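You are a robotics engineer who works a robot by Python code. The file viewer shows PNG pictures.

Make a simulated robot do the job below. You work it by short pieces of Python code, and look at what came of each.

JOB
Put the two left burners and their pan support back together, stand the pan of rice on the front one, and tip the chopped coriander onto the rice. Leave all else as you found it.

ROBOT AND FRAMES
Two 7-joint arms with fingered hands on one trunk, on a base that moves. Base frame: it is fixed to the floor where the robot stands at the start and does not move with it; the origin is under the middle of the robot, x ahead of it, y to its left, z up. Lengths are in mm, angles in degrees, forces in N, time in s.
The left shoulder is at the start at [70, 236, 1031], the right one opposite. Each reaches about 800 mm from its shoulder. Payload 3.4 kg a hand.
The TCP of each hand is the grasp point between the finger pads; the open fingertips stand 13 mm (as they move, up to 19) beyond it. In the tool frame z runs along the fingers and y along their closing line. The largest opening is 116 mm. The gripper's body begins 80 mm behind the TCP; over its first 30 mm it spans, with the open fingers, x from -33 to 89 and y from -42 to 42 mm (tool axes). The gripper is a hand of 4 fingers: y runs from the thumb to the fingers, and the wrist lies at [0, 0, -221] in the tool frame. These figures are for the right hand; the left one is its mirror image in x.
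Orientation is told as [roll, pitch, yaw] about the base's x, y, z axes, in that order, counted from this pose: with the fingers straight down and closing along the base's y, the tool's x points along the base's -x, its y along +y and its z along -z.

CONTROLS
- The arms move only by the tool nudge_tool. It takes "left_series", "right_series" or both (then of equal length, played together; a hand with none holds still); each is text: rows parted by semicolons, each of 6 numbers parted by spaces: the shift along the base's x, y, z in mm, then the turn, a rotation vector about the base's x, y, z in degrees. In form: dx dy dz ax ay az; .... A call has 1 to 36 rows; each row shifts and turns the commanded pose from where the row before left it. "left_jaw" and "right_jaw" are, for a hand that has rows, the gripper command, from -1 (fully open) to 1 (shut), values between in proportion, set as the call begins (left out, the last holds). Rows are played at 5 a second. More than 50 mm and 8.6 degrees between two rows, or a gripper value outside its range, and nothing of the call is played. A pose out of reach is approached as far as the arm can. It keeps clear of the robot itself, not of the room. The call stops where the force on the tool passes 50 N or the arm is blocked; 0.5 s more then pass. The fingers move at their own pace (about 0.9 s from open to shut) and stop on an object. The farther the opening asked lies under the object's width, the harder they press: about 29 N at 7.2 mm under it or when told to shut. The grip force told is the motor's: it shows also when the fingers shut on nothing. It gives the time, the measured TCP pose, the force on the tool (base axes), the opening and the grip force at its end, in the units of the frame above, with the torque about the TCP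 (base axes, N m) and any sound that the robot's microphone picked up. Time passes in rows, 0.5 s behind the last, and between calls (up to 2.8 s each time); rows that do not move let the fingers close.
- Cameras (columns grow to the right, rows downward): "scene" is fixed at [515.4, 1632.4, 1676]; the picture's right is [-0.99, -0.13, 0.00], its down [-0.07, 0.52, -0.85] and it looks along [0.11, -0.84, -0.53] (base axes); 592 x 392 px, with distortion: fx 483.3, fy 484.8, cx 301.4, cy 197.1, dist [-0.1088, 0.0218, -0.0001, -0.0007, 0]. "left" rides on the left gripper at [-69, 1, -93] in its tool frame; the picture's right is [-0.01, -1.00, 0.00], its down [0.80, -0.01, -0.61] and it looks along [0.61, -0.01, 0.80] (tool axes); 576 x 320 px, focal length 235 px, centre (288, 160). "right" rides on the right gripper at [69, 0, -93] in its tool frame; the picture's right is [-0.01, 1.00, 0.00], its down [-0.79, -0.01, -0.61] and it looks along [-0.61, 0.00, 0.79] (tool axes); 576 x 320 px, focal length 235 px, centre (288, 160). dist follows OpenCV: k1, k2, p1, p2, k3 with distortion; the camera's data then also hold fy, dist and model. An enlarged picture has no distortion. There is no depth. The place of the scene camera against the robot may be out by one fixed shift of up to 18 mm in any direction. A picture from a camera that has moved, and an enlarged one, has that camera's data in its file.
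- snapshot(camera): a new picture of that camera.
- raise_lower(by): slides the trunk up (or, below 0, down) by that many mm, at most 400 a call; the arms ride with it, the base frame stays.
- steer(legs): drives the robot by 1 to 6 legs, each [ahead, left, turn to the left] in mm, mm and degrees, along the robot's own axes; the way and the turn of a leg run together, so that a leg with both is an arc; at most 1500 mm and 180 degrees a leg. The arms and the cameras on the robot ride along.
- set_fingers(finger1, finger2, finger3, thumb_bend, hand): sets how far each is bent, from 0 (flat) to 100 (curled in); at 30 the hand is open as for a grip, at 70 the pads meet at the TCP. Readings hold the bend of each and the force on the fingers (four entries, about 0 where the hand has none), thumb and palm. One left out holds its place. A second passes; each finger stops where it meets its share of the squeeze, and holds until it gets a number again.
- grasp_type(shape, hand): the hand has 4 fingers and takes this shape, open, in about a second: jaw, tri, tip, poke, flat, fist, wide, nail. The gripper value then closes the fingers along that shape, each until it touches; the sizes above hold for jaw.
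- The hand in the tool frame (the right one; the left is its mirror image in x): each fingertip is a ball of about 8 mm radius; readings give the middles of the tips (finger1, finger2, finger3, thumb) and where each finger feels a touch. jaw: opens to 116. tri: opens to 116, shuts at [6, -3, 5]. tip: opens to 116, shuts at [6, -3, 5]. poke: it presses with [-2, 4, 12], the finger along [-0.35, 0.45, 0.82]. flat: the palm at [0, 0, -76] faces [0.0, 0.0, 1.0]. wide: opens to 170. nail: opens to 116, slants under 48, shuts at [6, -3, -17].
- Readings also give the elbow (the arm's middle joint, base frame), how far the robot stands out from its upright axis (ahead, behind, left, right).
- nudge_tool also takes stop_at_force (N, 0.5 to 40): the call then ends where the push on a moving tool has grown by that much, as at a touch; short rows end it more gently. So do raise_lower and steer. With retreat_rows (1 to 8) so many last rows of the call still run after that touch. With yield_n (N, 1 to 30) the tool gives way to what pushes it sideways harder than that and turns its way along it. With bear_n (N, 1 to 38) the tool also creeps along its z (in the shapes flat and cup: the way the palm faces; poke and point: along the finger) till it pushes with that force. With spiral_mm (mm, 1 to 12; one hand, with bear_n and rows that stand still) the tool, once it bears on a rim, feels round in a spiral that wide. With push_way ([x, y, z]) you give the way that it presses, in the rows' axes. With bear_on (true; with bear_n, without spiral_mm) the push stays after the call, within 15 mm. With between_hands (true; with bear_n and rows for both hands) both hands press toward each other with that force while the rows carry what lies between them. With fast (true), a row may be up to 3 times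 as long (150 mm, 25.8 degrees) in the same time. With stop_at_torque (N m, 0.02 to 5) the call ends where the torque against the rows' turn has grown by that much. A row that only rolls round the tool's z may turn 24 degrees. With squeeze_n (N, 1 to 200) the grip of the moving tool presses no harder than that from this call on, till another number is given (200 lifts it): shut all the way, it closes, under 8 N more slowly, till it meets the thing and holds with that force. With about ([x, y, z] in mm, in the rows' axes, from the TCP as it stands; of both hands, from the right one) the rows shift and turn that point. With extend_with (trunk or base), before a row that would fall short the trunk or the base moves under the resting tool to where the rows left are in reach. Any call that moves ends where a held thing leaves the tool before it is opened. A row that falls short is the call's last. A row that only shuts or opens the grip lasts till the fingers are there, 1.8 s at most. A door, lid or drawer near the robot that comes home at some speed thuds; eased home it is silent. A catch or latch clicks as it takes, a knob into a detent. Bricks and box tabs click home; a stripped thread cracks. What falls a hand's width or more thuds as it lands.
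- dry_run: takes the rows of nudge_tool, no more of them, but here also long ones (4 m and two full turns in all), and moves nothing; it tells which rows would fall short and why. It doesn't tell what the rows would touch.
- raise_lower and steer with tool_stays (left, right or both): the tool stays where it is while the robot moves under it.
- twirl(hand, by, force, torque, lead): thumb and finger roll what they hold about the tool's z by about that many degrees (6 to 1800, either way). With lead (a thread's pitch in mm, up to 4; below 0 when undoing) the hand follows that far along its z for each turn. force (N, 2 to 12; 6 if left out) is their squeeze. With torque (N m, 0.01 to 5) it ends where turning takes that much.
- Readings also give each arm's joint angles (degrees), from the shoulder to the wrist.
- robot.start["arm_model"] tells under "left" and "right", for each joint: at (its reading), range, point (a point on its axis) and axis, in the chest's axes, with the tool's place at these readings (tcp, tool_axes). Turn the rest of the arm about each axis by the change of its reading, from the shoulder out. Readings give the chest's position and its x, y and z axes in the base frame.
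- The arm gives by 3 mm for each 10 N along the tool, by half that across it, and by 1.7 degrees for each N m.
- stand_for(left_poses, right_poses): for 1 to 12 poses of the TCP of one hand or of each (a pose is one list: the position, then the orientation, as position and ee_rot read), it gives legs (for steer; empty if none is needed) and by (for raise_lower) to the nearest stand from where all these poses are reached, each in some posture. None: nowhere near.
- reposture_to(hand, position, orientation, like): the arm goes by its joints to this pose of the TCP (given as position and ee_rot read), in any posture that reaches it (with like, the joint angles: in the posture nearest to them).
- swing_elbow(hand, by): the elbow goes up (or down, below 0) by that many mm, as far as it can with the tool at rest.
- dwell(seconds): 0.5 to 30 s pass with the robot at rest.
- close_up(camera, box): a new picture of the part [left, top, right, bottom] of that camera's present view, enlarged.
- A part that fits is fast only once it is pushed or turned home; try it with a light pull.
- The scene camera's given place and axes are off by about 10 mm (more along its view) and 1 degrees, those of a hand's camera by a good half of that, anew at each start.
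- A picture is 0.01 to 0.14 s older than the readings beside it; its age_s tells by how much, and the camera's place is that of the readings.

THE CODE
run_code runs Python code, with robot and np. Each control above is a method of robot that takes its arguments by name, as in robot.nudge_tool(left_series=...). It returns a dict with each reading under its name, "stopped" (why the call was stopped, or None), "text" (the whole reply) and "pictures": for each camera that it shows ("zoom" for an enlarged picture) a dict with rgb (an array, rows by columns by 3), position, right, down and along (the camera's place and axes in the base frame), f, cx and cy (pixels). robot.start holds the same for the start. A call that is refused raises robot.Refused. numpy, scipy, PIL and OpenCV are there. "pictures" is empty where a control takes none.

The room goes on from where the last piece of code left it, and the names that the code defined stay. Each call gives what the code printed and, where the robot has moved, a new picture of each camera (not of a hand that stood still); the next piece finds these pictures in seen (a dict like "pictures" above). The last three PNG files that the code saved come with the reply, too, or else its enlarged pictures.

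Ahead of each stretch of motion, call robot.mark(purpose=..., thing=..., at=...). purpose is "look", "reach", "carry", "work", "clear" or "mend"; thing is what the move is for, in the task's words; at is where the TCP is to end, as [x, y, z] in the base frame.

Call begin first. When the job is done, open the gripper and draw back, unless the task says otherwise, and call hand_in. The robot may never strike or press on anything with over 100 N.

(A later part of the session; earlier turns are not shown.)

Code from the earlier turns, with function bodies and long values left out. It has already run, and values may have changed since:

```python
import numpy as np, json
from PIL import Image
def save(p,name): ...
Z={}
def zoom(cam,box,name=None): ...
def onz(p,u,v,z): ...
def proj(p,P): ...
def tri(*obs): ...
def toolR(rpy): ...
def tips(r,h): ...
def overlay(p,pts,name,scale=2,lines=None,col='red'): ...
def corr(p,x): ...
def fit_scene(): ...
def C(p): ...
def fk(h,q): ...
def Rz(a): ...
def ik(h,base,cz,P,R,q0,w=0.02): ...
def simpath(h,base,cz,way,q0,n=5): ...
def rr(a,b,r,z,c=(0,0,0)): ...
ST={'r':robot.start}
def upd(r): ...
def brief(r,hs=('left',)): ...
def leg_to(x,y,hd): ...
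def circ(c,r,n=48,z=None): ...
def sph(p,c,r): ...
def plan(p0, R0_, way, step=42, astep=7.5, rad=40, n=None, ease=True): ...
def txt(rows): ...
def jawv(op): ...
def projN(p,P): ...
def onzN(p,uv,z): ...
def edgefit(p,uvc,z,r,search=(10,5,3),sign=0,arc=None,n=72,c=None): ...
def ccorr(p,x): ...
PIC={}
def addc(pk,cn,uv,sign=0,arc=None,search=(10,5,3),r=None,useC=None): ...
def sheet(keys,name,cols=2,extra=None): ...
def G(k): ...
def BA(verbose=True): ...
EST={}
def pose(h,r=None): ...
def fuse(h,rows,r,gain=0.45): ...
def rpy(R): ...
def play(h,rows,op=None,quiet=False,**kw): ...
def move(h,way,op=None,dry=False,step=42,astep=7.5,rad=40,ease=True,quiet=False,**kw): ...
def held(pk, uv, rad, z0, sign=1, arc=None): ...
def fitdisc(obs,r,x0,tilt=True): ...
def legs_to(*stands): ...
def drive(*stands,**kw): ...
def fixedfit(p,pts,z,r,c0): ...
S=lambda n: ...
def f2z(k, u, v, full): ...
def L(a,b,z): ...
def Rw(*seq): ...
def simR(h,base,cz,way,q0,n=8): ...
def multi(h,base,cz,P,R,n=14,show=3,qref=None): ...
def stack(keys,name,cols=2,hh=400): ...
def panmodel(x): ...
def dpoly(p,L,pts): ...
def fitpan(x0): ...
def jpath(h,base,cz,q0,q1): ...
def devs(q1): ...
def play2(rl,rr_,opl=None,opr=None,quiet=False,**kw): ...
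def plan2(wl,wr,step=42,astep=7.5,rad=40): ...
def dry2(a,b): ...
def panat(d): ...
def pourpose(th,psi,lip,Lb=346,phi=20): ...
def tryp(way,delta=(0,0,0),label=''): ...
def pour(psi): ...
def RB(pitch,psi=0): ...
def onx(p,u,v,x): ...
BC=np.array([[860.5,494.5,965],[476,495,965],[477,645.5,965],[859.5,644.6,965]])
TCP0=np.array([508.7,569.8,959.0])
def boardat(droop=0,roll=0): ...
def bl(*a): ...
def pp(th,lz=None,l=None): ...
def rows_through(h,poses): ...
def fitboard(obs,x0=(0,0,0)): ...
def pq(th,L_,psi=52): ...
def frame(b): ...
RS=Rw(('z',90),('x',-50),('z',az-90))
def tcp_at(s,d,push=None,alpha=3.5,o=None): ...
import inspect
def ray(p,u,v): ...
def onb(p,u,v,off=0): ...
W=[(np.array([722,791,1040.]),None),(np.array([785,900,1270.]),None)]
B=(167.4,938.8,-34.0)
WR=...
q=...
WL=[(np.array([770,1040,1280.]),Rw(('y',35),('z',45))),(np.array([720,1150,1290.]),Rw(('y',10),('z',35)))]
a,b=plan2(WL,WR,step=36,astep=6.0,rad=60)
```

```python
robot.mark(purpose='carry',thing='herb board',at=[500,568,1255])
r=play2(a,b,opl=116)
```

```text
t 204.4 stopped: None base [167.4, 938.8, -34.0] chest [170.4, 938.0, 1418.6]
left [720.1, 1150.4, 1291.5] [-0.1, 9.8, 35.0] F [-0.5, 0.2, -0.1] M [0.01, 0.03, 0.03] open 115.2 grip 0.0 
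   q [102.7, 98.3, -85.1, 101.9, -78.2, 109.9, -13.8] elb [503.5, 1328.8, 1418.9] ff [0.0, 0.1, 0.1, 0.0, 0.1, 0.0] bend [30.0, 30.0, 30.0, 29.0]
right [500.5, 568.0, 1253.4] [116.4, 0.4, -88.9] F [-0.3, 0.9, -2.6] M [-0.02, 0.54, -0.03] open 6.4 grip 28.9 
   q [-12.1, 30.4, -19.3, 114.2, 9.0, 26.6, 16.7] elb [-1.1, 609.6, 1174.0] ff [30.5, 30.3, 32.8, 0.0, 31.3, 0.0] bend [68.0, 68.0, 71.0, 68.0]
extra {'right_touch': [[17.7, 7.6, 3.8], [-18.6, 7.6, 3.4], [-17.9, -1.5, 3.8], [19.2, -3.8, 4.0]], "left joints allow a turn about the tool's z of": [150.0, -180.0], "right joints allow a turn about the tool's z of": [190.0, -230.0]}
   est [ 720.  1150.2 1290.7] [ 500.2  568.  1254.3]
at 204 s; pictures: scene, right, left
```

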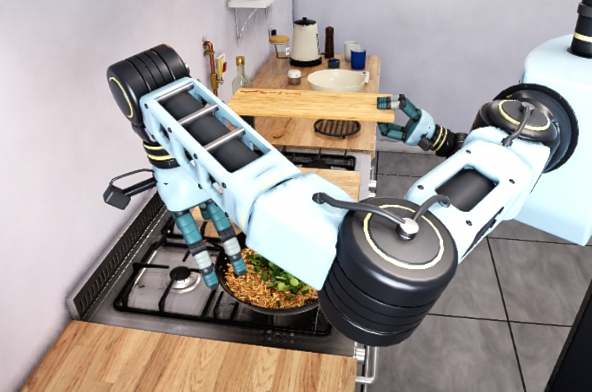

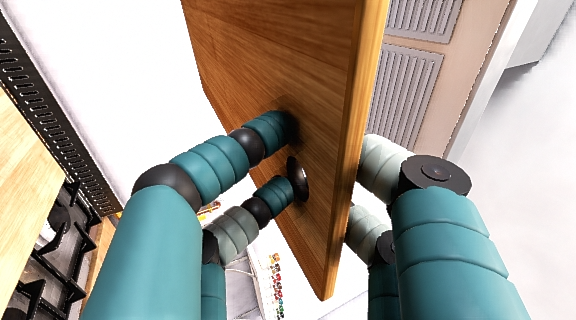

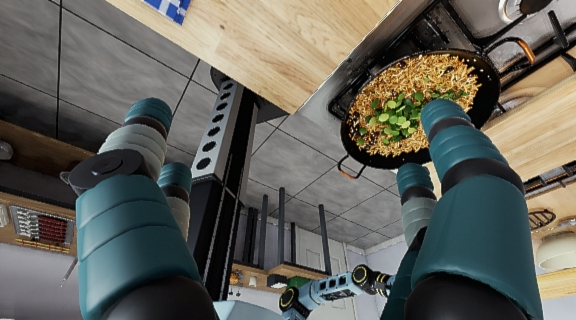

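```python
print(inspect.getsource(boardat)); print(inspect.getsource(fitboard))
z=zoom('scene',[210,60,430,170],'ja'); PIC['ja']=('scene',None); p=G('ja')
overlay(p,[],'o1.png',lines=[bl(26.5)])
z2=zoom('left',[100,0,260,90],'jb')
Image.fromarray(z2['rgb']).save('z.png')
Z['jc']=seen['left']; PIC['jc']=('left','L32'); print(onz(G('jc'),(180,23),910) if True else '')
```

```text
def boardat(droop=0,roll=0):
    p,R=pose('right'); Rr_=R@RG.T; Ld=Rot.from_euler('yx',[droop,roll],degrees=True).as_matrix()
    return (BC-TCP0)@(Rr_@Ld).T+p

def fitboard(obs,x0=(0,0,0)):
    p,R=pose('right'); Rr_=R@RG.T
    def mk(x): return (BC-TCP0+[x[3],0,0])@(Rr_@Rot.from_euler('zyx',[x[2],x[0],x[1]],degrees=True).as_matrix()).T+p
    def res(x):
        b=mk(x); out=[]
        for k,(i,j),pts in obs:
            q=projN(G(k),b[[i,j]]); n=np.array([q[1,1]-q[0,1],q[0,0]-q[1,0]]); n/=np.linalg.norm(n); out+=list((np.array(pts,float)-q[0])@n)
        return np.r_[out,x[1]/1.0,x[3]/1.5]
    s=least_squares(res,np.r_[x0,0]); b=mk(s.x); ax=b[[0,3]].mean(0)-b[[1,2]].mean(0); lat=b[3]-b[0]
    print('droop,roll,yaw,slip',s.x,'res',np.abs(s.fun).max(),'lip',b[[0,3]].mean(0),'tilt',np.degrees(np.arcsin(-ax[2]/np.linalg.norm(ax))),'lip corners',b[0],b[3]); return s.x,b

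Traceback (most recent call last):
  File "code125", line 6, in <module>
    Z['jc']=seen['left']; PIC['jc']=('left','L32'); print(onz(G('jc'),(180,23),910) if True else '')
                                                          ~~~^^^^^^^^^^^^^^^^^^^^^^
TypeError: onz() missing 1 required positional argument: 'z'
at 204 s; pictures: o1.png, z.png
```

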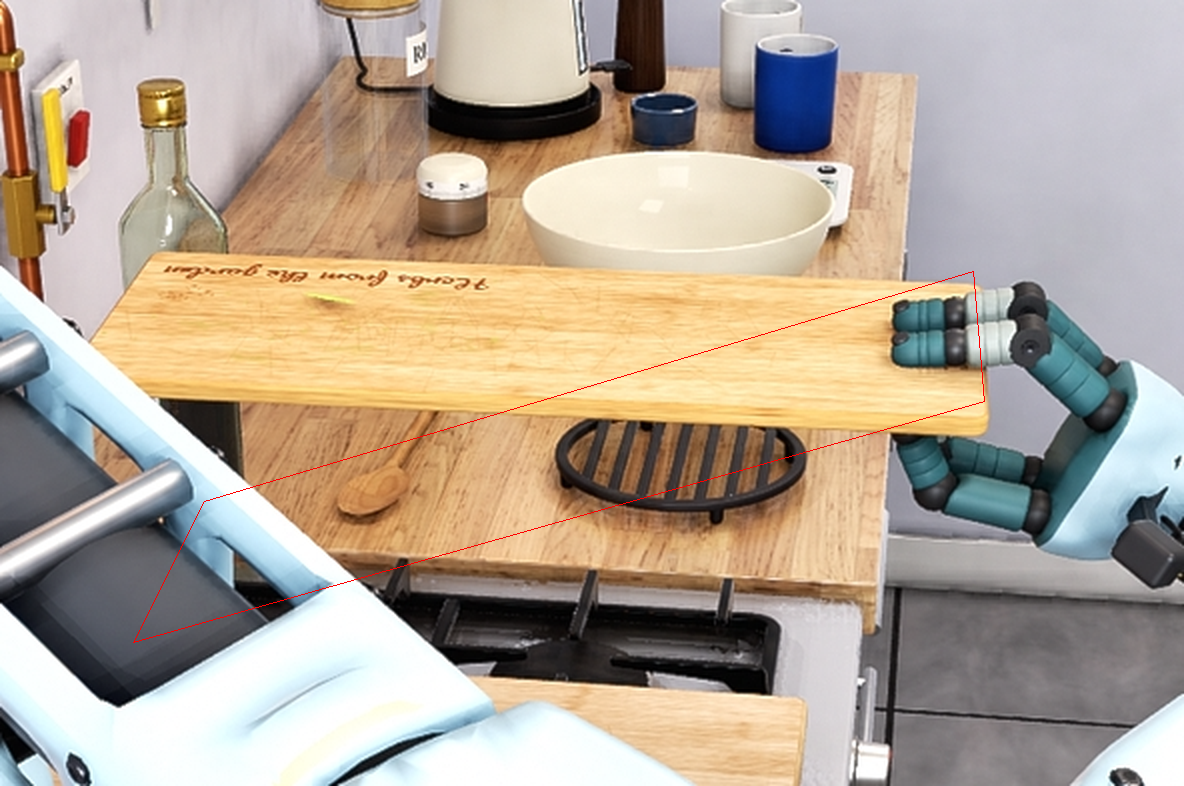

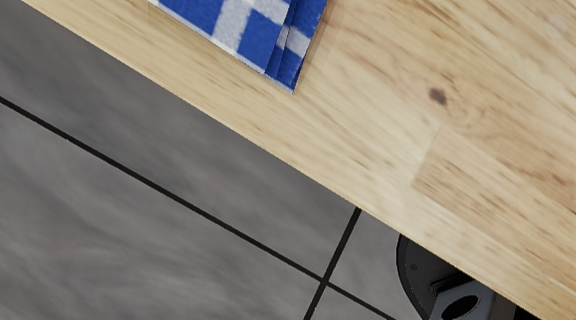

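```python
obs=[('ja',(0,1),[(170/2,252.5/2),(560/2,267/2),(960/2,283/2)]),('ja',(3,0),[(148/2,260/2),(95/2,338/2)])]
x,bb=fitboard(obs,(7,0,0)); print(bb)
overlay(G('ja'),[],'o1.png',lines=[np.vstack([bb,bb[:1]])])
print(onz(G('jc'),180,23,910))
```

```text
droop,roll,yaw,slip [ 6.7 -2.6 -1.2  0.8] res 2.5902962277342017 lip [ 852.3  565.5 1261.7] tilt -0.2292002157258323 lip corners [ 852.3  490.5 1264.8] [ 852.4  640.5 1258.6]
[[ 852.3  490.5 1264.8]
 [ 467.8  493.7 1263.2]
 [ 469.9  644.1 1257. ]
 [ 852.4  640.5 1258.6]]
[ 559.6 1275.4  910. ]
at 204 s; pictures: o1.png
```

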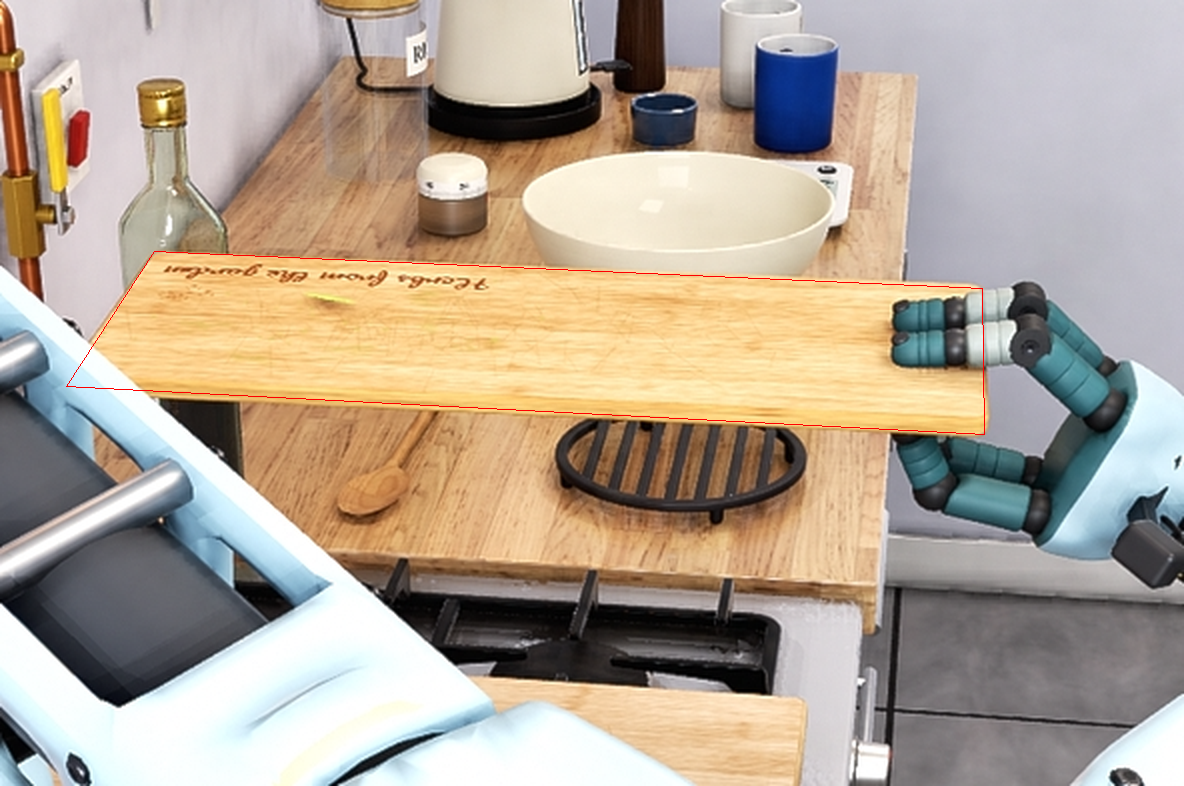

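```python
robot.mark(purpose='carry',thing='herb board',at=[508,569,959])
r=upd(robot.raise_lower(by=-200)); EST.clear(); brief(r,('left','right'))
if r['stopped'] is None:
    r=move('right',[(np.array([507.5,568.5,978.]),RB(-116.5,0.5))],step=30)
z=zoom('scene',[180,140,440,270],'jd'); PIC['jd']=('scene',None)
overlay(G('jd'),[],'o1.png',lines=[np.vstack([BC,BC[:1]])])
```

```text
t 207.5 stopped: None base [167.4, 938.8, -34.0] chest [169.6, 939.4, 1221.5]
left [719.6, 1150.8, 1092.4] [-0.1, 9.8, 35.0] F [-0.4, -0.5, 0.0] M [0.01, 0.01, -0.03] open 115.2 grip 0.1 
   q [108.4, 98.3, -90.4, 102.1, -78.8, 110.4, -13.6] elb [506.4, 1327.7, 1218.1] ff [0.1, 0.0, 0.0, 0.0, 0.0, 0.0] bend [30.0, 30.0, 30.0, 29.0]
right [499.8, 567.5, 1055.4] [116.4, 0.1, -89.0] F [0.2, 0.6, -4.1] M [-0.01, 0.56, 0.07] open 6.3 grip 29.2 
   q [-11.6, 31.3, -20.1, 113.9, 11.1, 26.9, 14.7] elb [-0.5, 605.7, 981.6] ff [31.7, 30.9, 33.5, 0.0, 32.7, 0.1] bend [68.0, 68.0, 71.0, 68.0]
extra {'right_touch': [[18.9, 7.3, 3.0], [-19.3, 8.3, 2.1], [-18.4, -3.3, 5.0], [18.8, -4.4, 5.0]]}
t 208.9 stopped: None base [167.4, 938.8, -34.0] chest [169.7, 939.4, 1221.5]
right [506.7, 570.7, 976.4] [116.7, 0.1, -89.4] F [0.3, 0.4, -3.6] M [0.05, 0.56, -0.01] open 5.6 grip 28.9 
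   q [-8.4, 26.4, -25.2, 96.7, 8.3, 40.1, 13.1] elb [21.0, 618.6, 969.4] ff [31.0, 30.2, 33.0, 0.0, 32.0, 0.1] bend [69.0, 68.0, 71.0, 68.0]
extra {'right_touch': [[17.6, 7.1, 2.6], [-18.8, 8.1, 2.4], [-18.0, -2.7, 4.5], [18.6, -4.5, 5.7]], "right joints allow a turn about the tool's z of": [190.0, -210.0]}
   est [507.1 569.5 977.3] [116.6   0.  -89.5]
at 209 s; pictures: scene, right, left, o1.png
```

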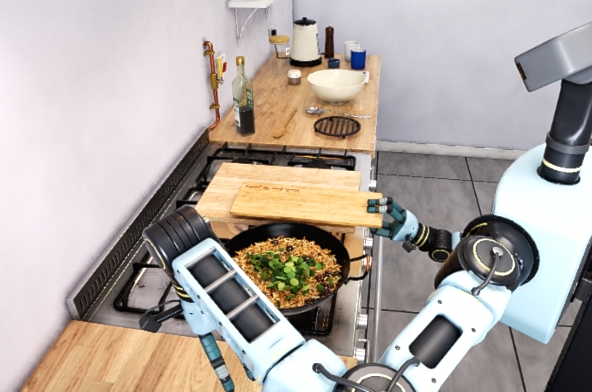

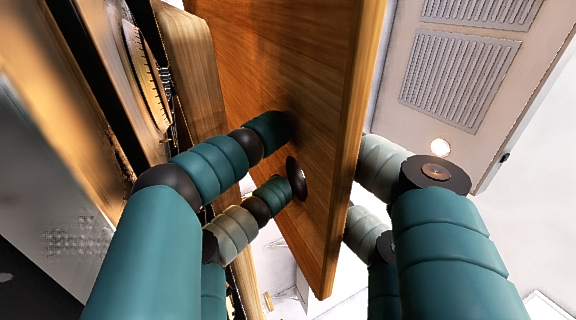

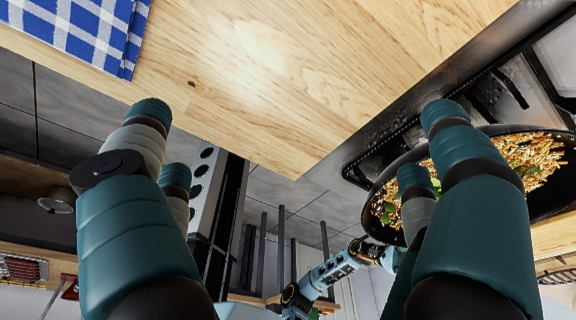

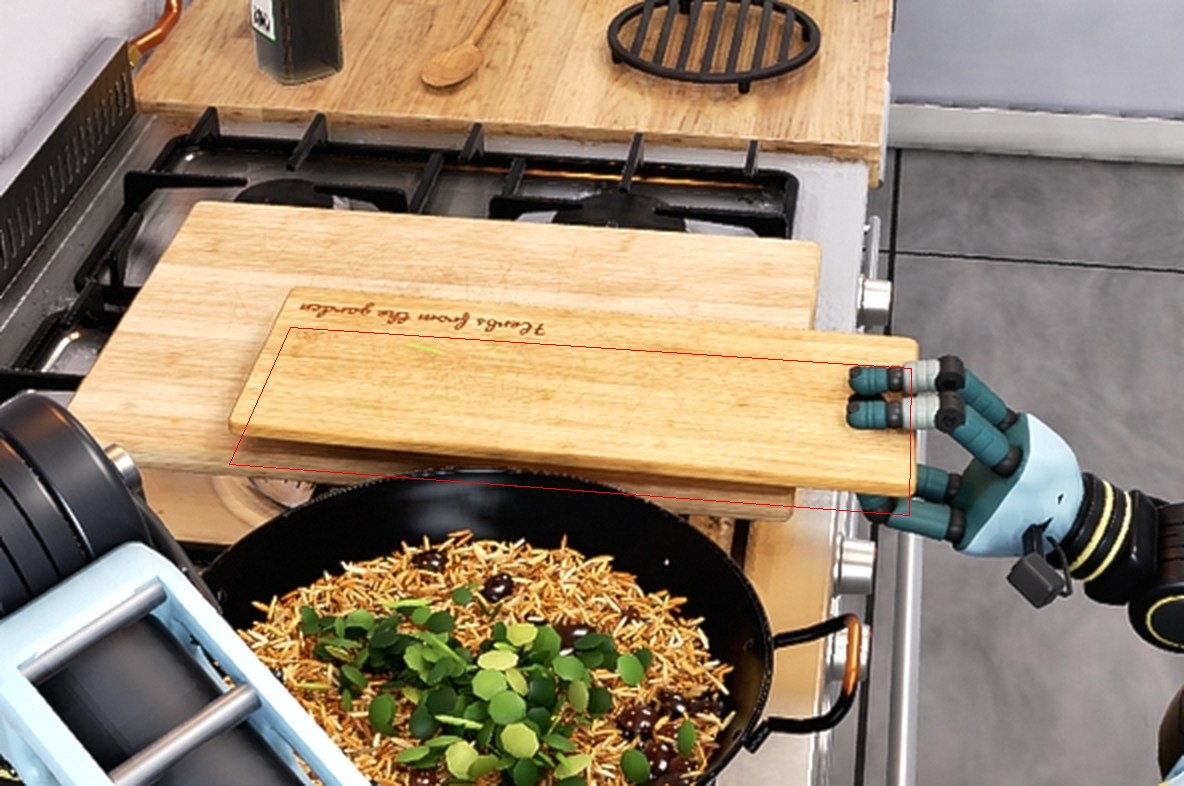

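```python
robot.mark(purpose='carry',thing='herb board',at=[509,570,959])
r=move('right',[(np.array([508.7,569.8,958.5]),RB(-110.0,0.3))],step=5,astep=1.8,stop_at_force=7)
z=zoom('scene',[320,170,440,250],'je'); PIC['je']=('scene',None)
overlay(G('je'),[],'o1.png',lines=[np.vstack([BC,BC[:1]])])
z=zoom('scene',[180,140,440,270],'jf'); PIC['jf']=('scene',None)
overlay(G('jf'),[],'o2.png',lines=[np.vstack([BC,BC[:1]])])
```

```text
t 210.7 stopped: None base [167.4, 938.8, -34.0] chest [169.5, 939.5, 1221.5]
right [508.9, 570.1, 960.0] [110.1, 0.2, -89.6] F [-0.2, -0.9, -2.6] M [0.08, 0.38, -0.03] open 5.5 grip 28.5 
   q [-9.7, 28.4, -25.3, 99.1, 8.4, 33.3, 13.5] elb [10.6, 613.7, 973.5] ff [30.3, 28.6, 31.8, 0.0, 29.4, 0.0] bend [69.0, 69.0, 70.0, 68.0]
extra {'right_touch': [[19.3, 5.9, 3.8], [-19.5, 5.4, 2.7], [-19.0, -4.4, 4.7], [19.0, -3.6, 4.9]], "right joints allow a turn about the tool's z of": [190.0, -230.0]}
   est [508.8 569.9 959.2] [110.    0.1 -89.7]
at 211 s; pictures: scene, right, o1.png, o2.png
```

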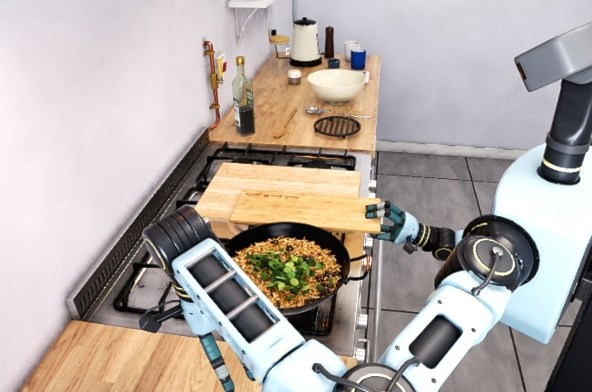

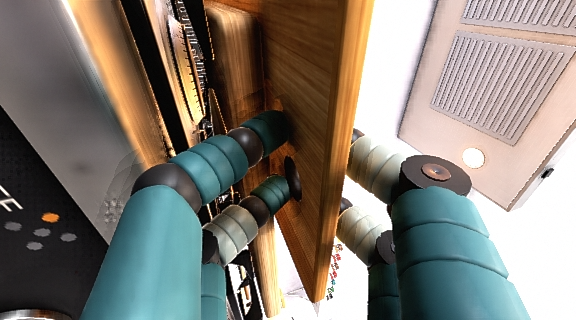

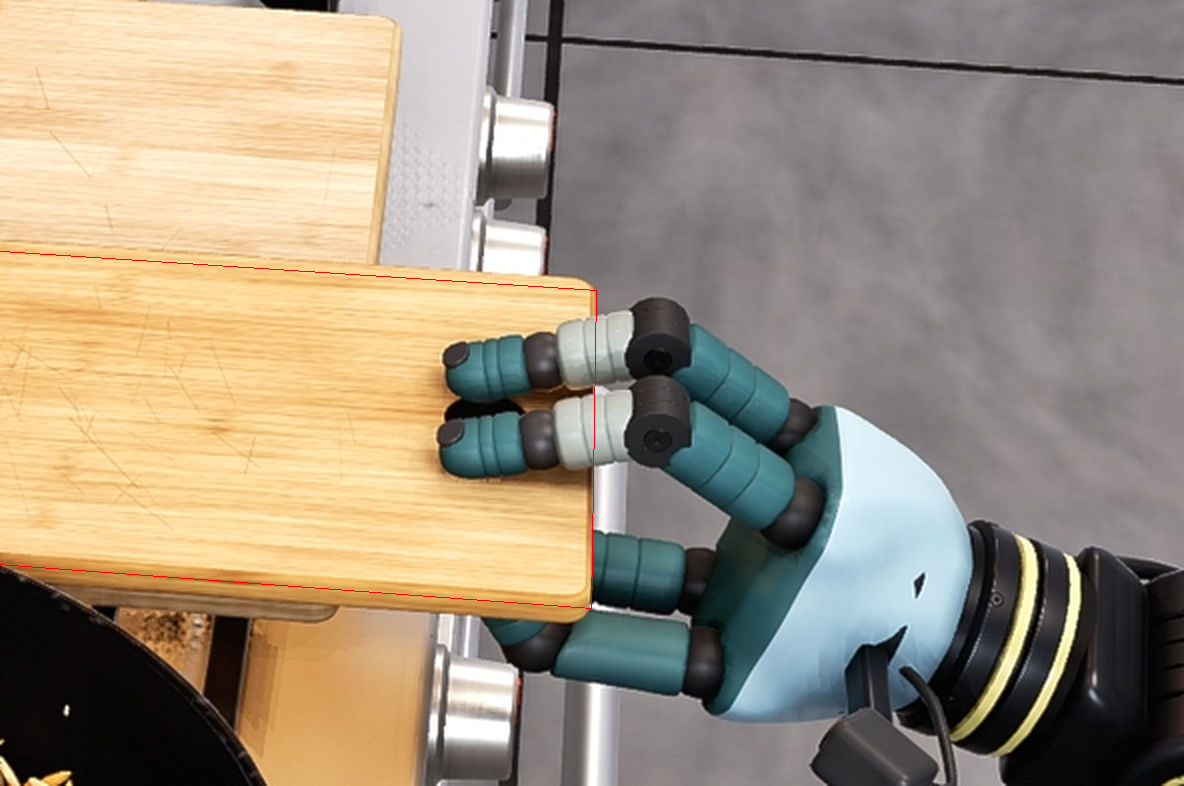

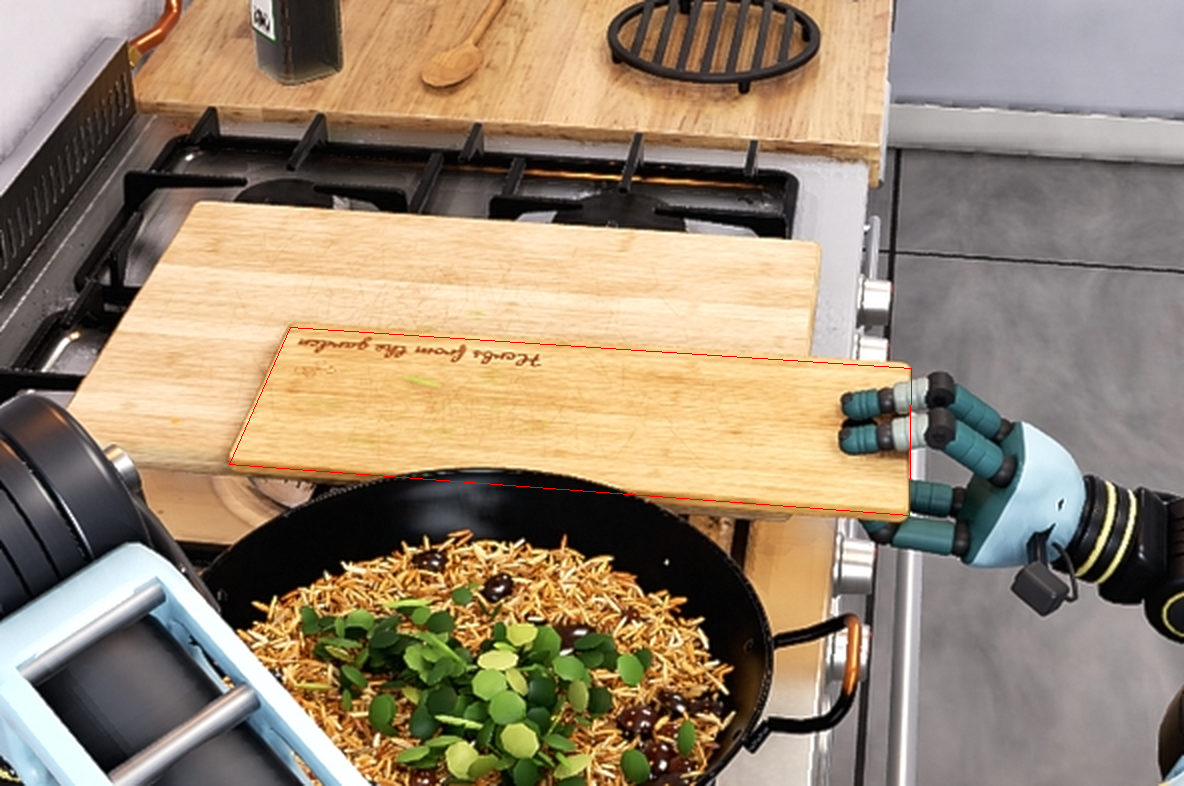

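```python
robot.mark(purpose='clear',thing='herb board',at=[445,570,960])
rows=[[0,0,-1,0,0,0],[0,0,-0.5,0,0,0],[0,0,0,0,0,0],[-6,0,0.5,0,0,0],[-16,0,1,0,0,0],[-22,0,0.5,0,0,0],[-20,0,0,0,0,0]]
r=play('right',rows,op=32)
z=zoom('scene',[180,140,440,270],'jg'); PIC['jg']=('scene',None)
overlay(G('jg'),[],'o2.png',lines=[np.vstack([BC,BC[:1]])])
```

```text
t 213.0 stopped: None base [167.4, 938.8, -34.0] chest [168.5, 939.7, 1221.3]
right [443.4, 570.2, 959.2] [110.0, 0.2, -89.6] F [0.3, -0.3, 0.0] M [0.0, -0.02, -0.01] open 31.8 grip 0.1 
   q [-22.5, 34.6, -19.4, 106.8, 10.2, 38.1, 12.8] elb [-45.0, 618.6, 998.6] ff [0.0, 0.0, 0.0, 0.1, 0.0, 0.0] bend [59.0, 59.0, 59.0, 59.0]
extra {"right joints allow a turn about the tool's z of": [190.0, -230.0]}
   est [444.2 570.1 959.5] [110.    0.1 -89.6]
at 213 s; pictures: scene, right, o2.png
```

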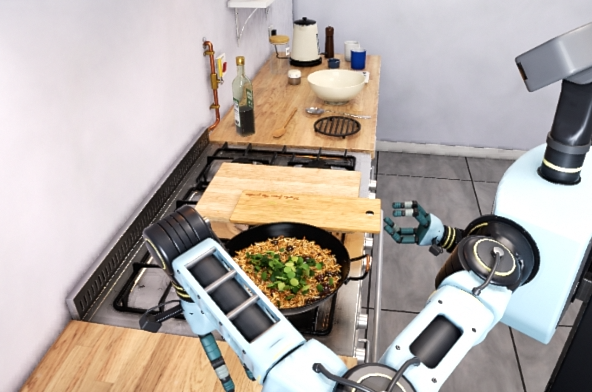

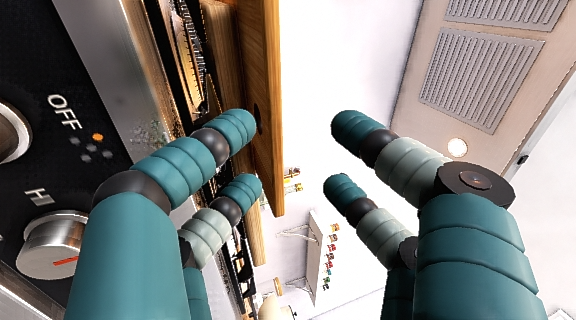

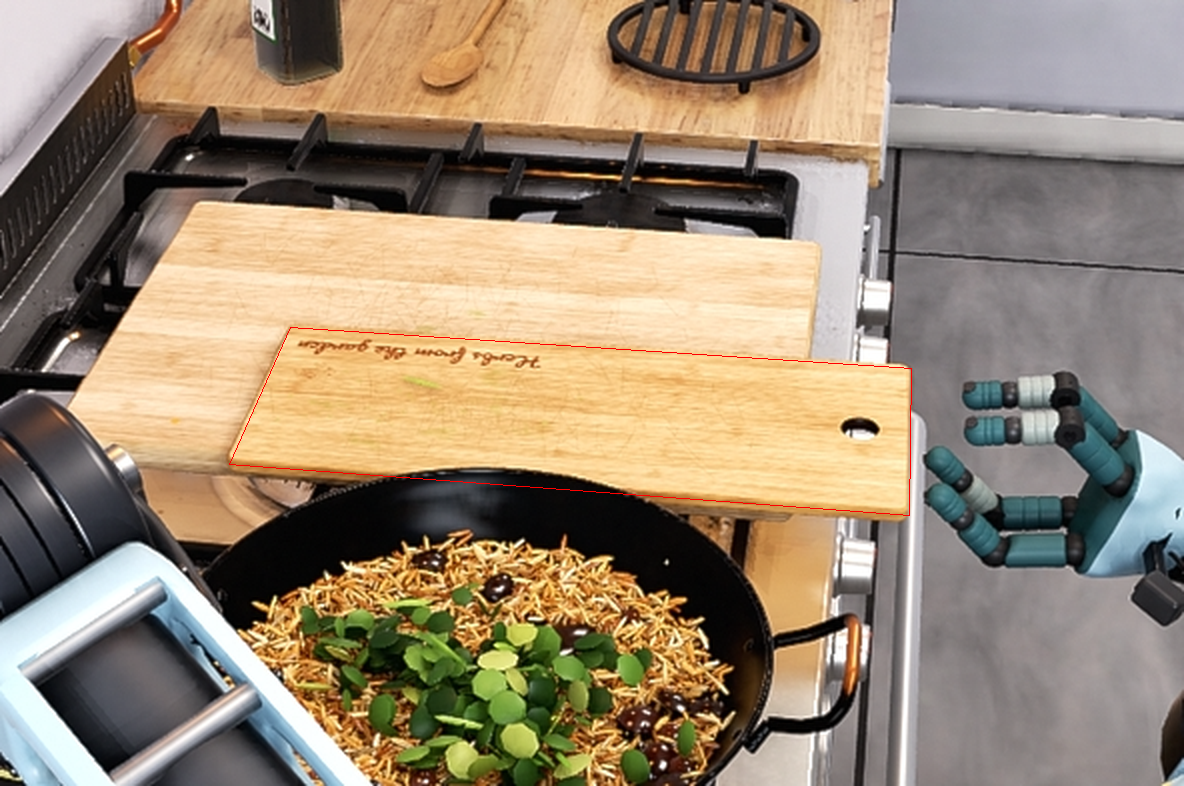

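```python
robot.mark(purpose='clear',thing='herb board',at=[375,520,1040])
r=move('right',[(np.array([395,555,965.]),RB(-103,-2)),(np.array([375,520,1040.]),RB(-88,-10))],op=116,step=36,astep=6,rad=30)
z1=zoom('scene',[190,205,390,337],'ka')
z2=zoom('left',[300,0,576,260],'kb')
z3=zoom('scene',[300,200,500,392],'kc')
```

```text
t 214.8 stopped: None base [167.4, 938.8, -34.0] chest [168.1, 939.6, 1221.3]
right [376.7, 517.9, 1040.2] [87.9, -0.3, -99.9] F [-0.5, 0.3, -0.1] M [0.01, 0.02, -0.03] open 115.8 grip 0.1 
   q [-55.5, 42.6, 18.4, 143.5, 22.5, 1.3, 16.0] elb [-136.2, 626.7, 1089.0] ff [0.0, 0.0, 0.1, 0.0, 0.0, 0.0] bend [30.0, 30.0, 30.0, 30.0]
extra {"right joints allow a turn about the tool's z of": [210.0, -360.0]}
   est [ 375.8  519.1 1040.1] [  88.    -0.1 -100. ]
at 215 s; pictures: scene, right, 388_zoom.png, 389_zoom.png, 390_zoom.png
```

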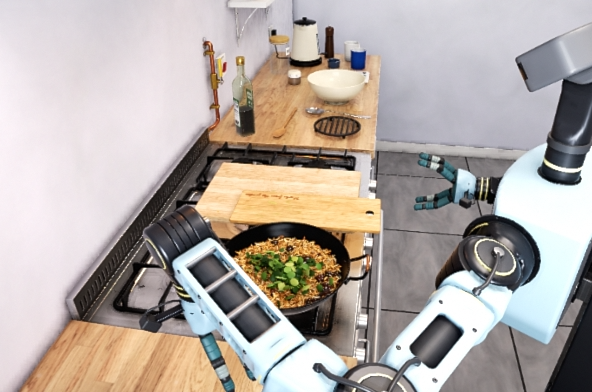

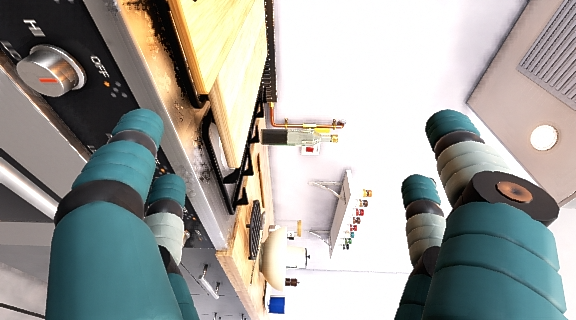

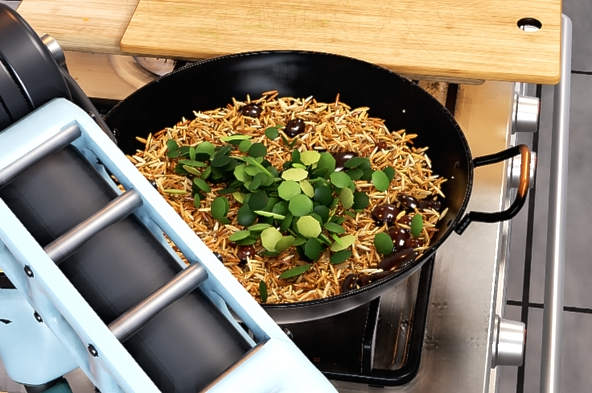

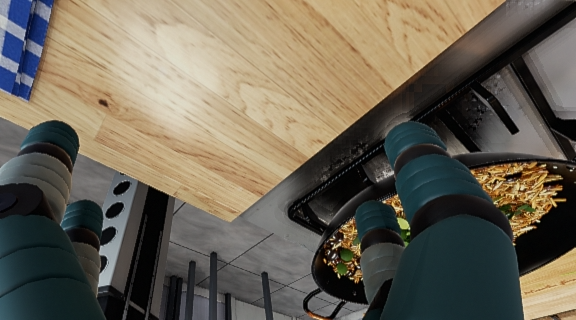

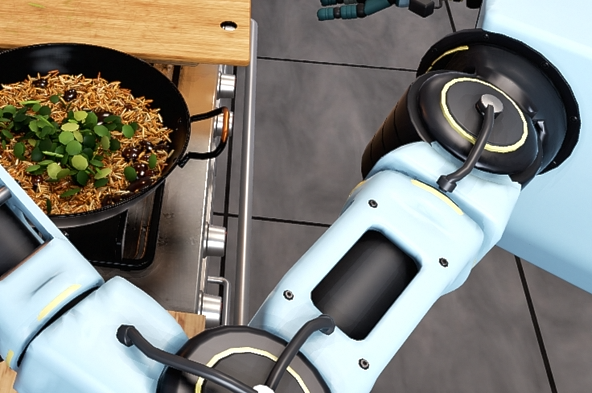

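```python
s0=robot.start['pictures']['scene']['rgb']; s1=robot.snapshot(camera='scene')['pictures']['scene']['rgb']
c=lambda im: Image.fromarray(im[0:340,100:420]).resize((640,680),Image.LANCZOS)
W=Image.new('RGB',(1280,680)); W.paste(c(s0),(0,0)); W.paste(c(s1),(640,0)); W.save('cmp.png')
```

```text
at 215 s; pictures: cmp.png
```

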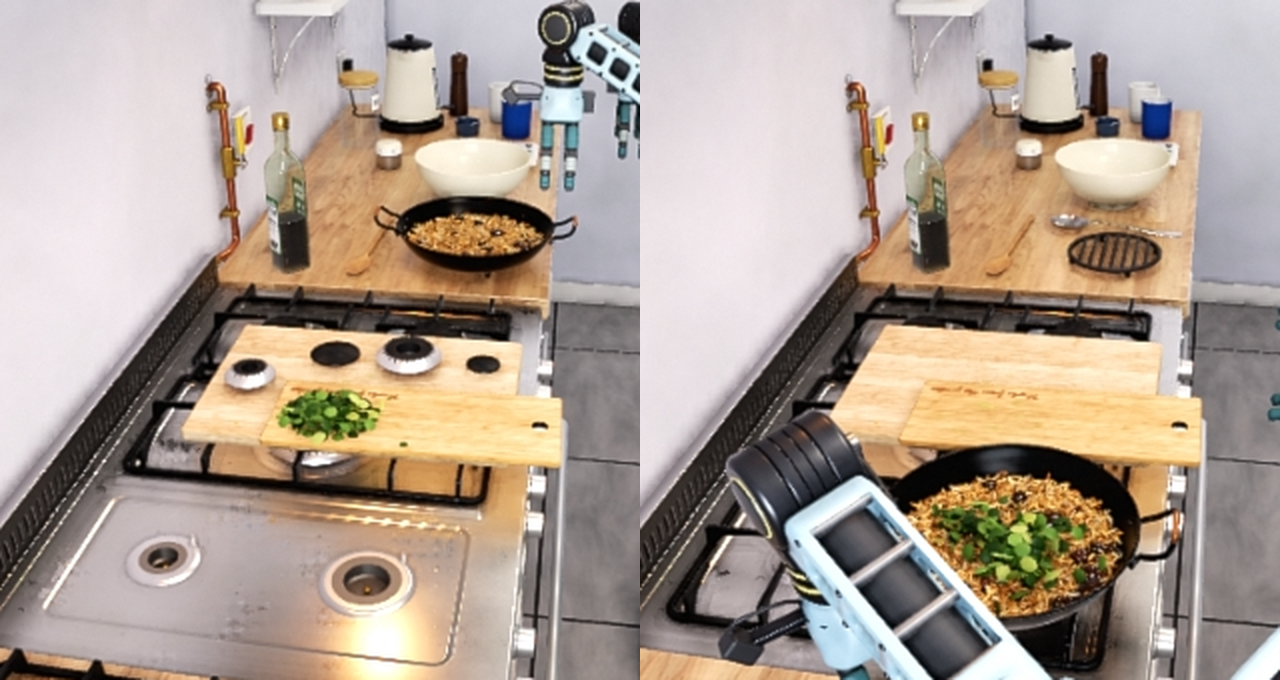

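Request:
hand_in()

```text
Handed in.
```

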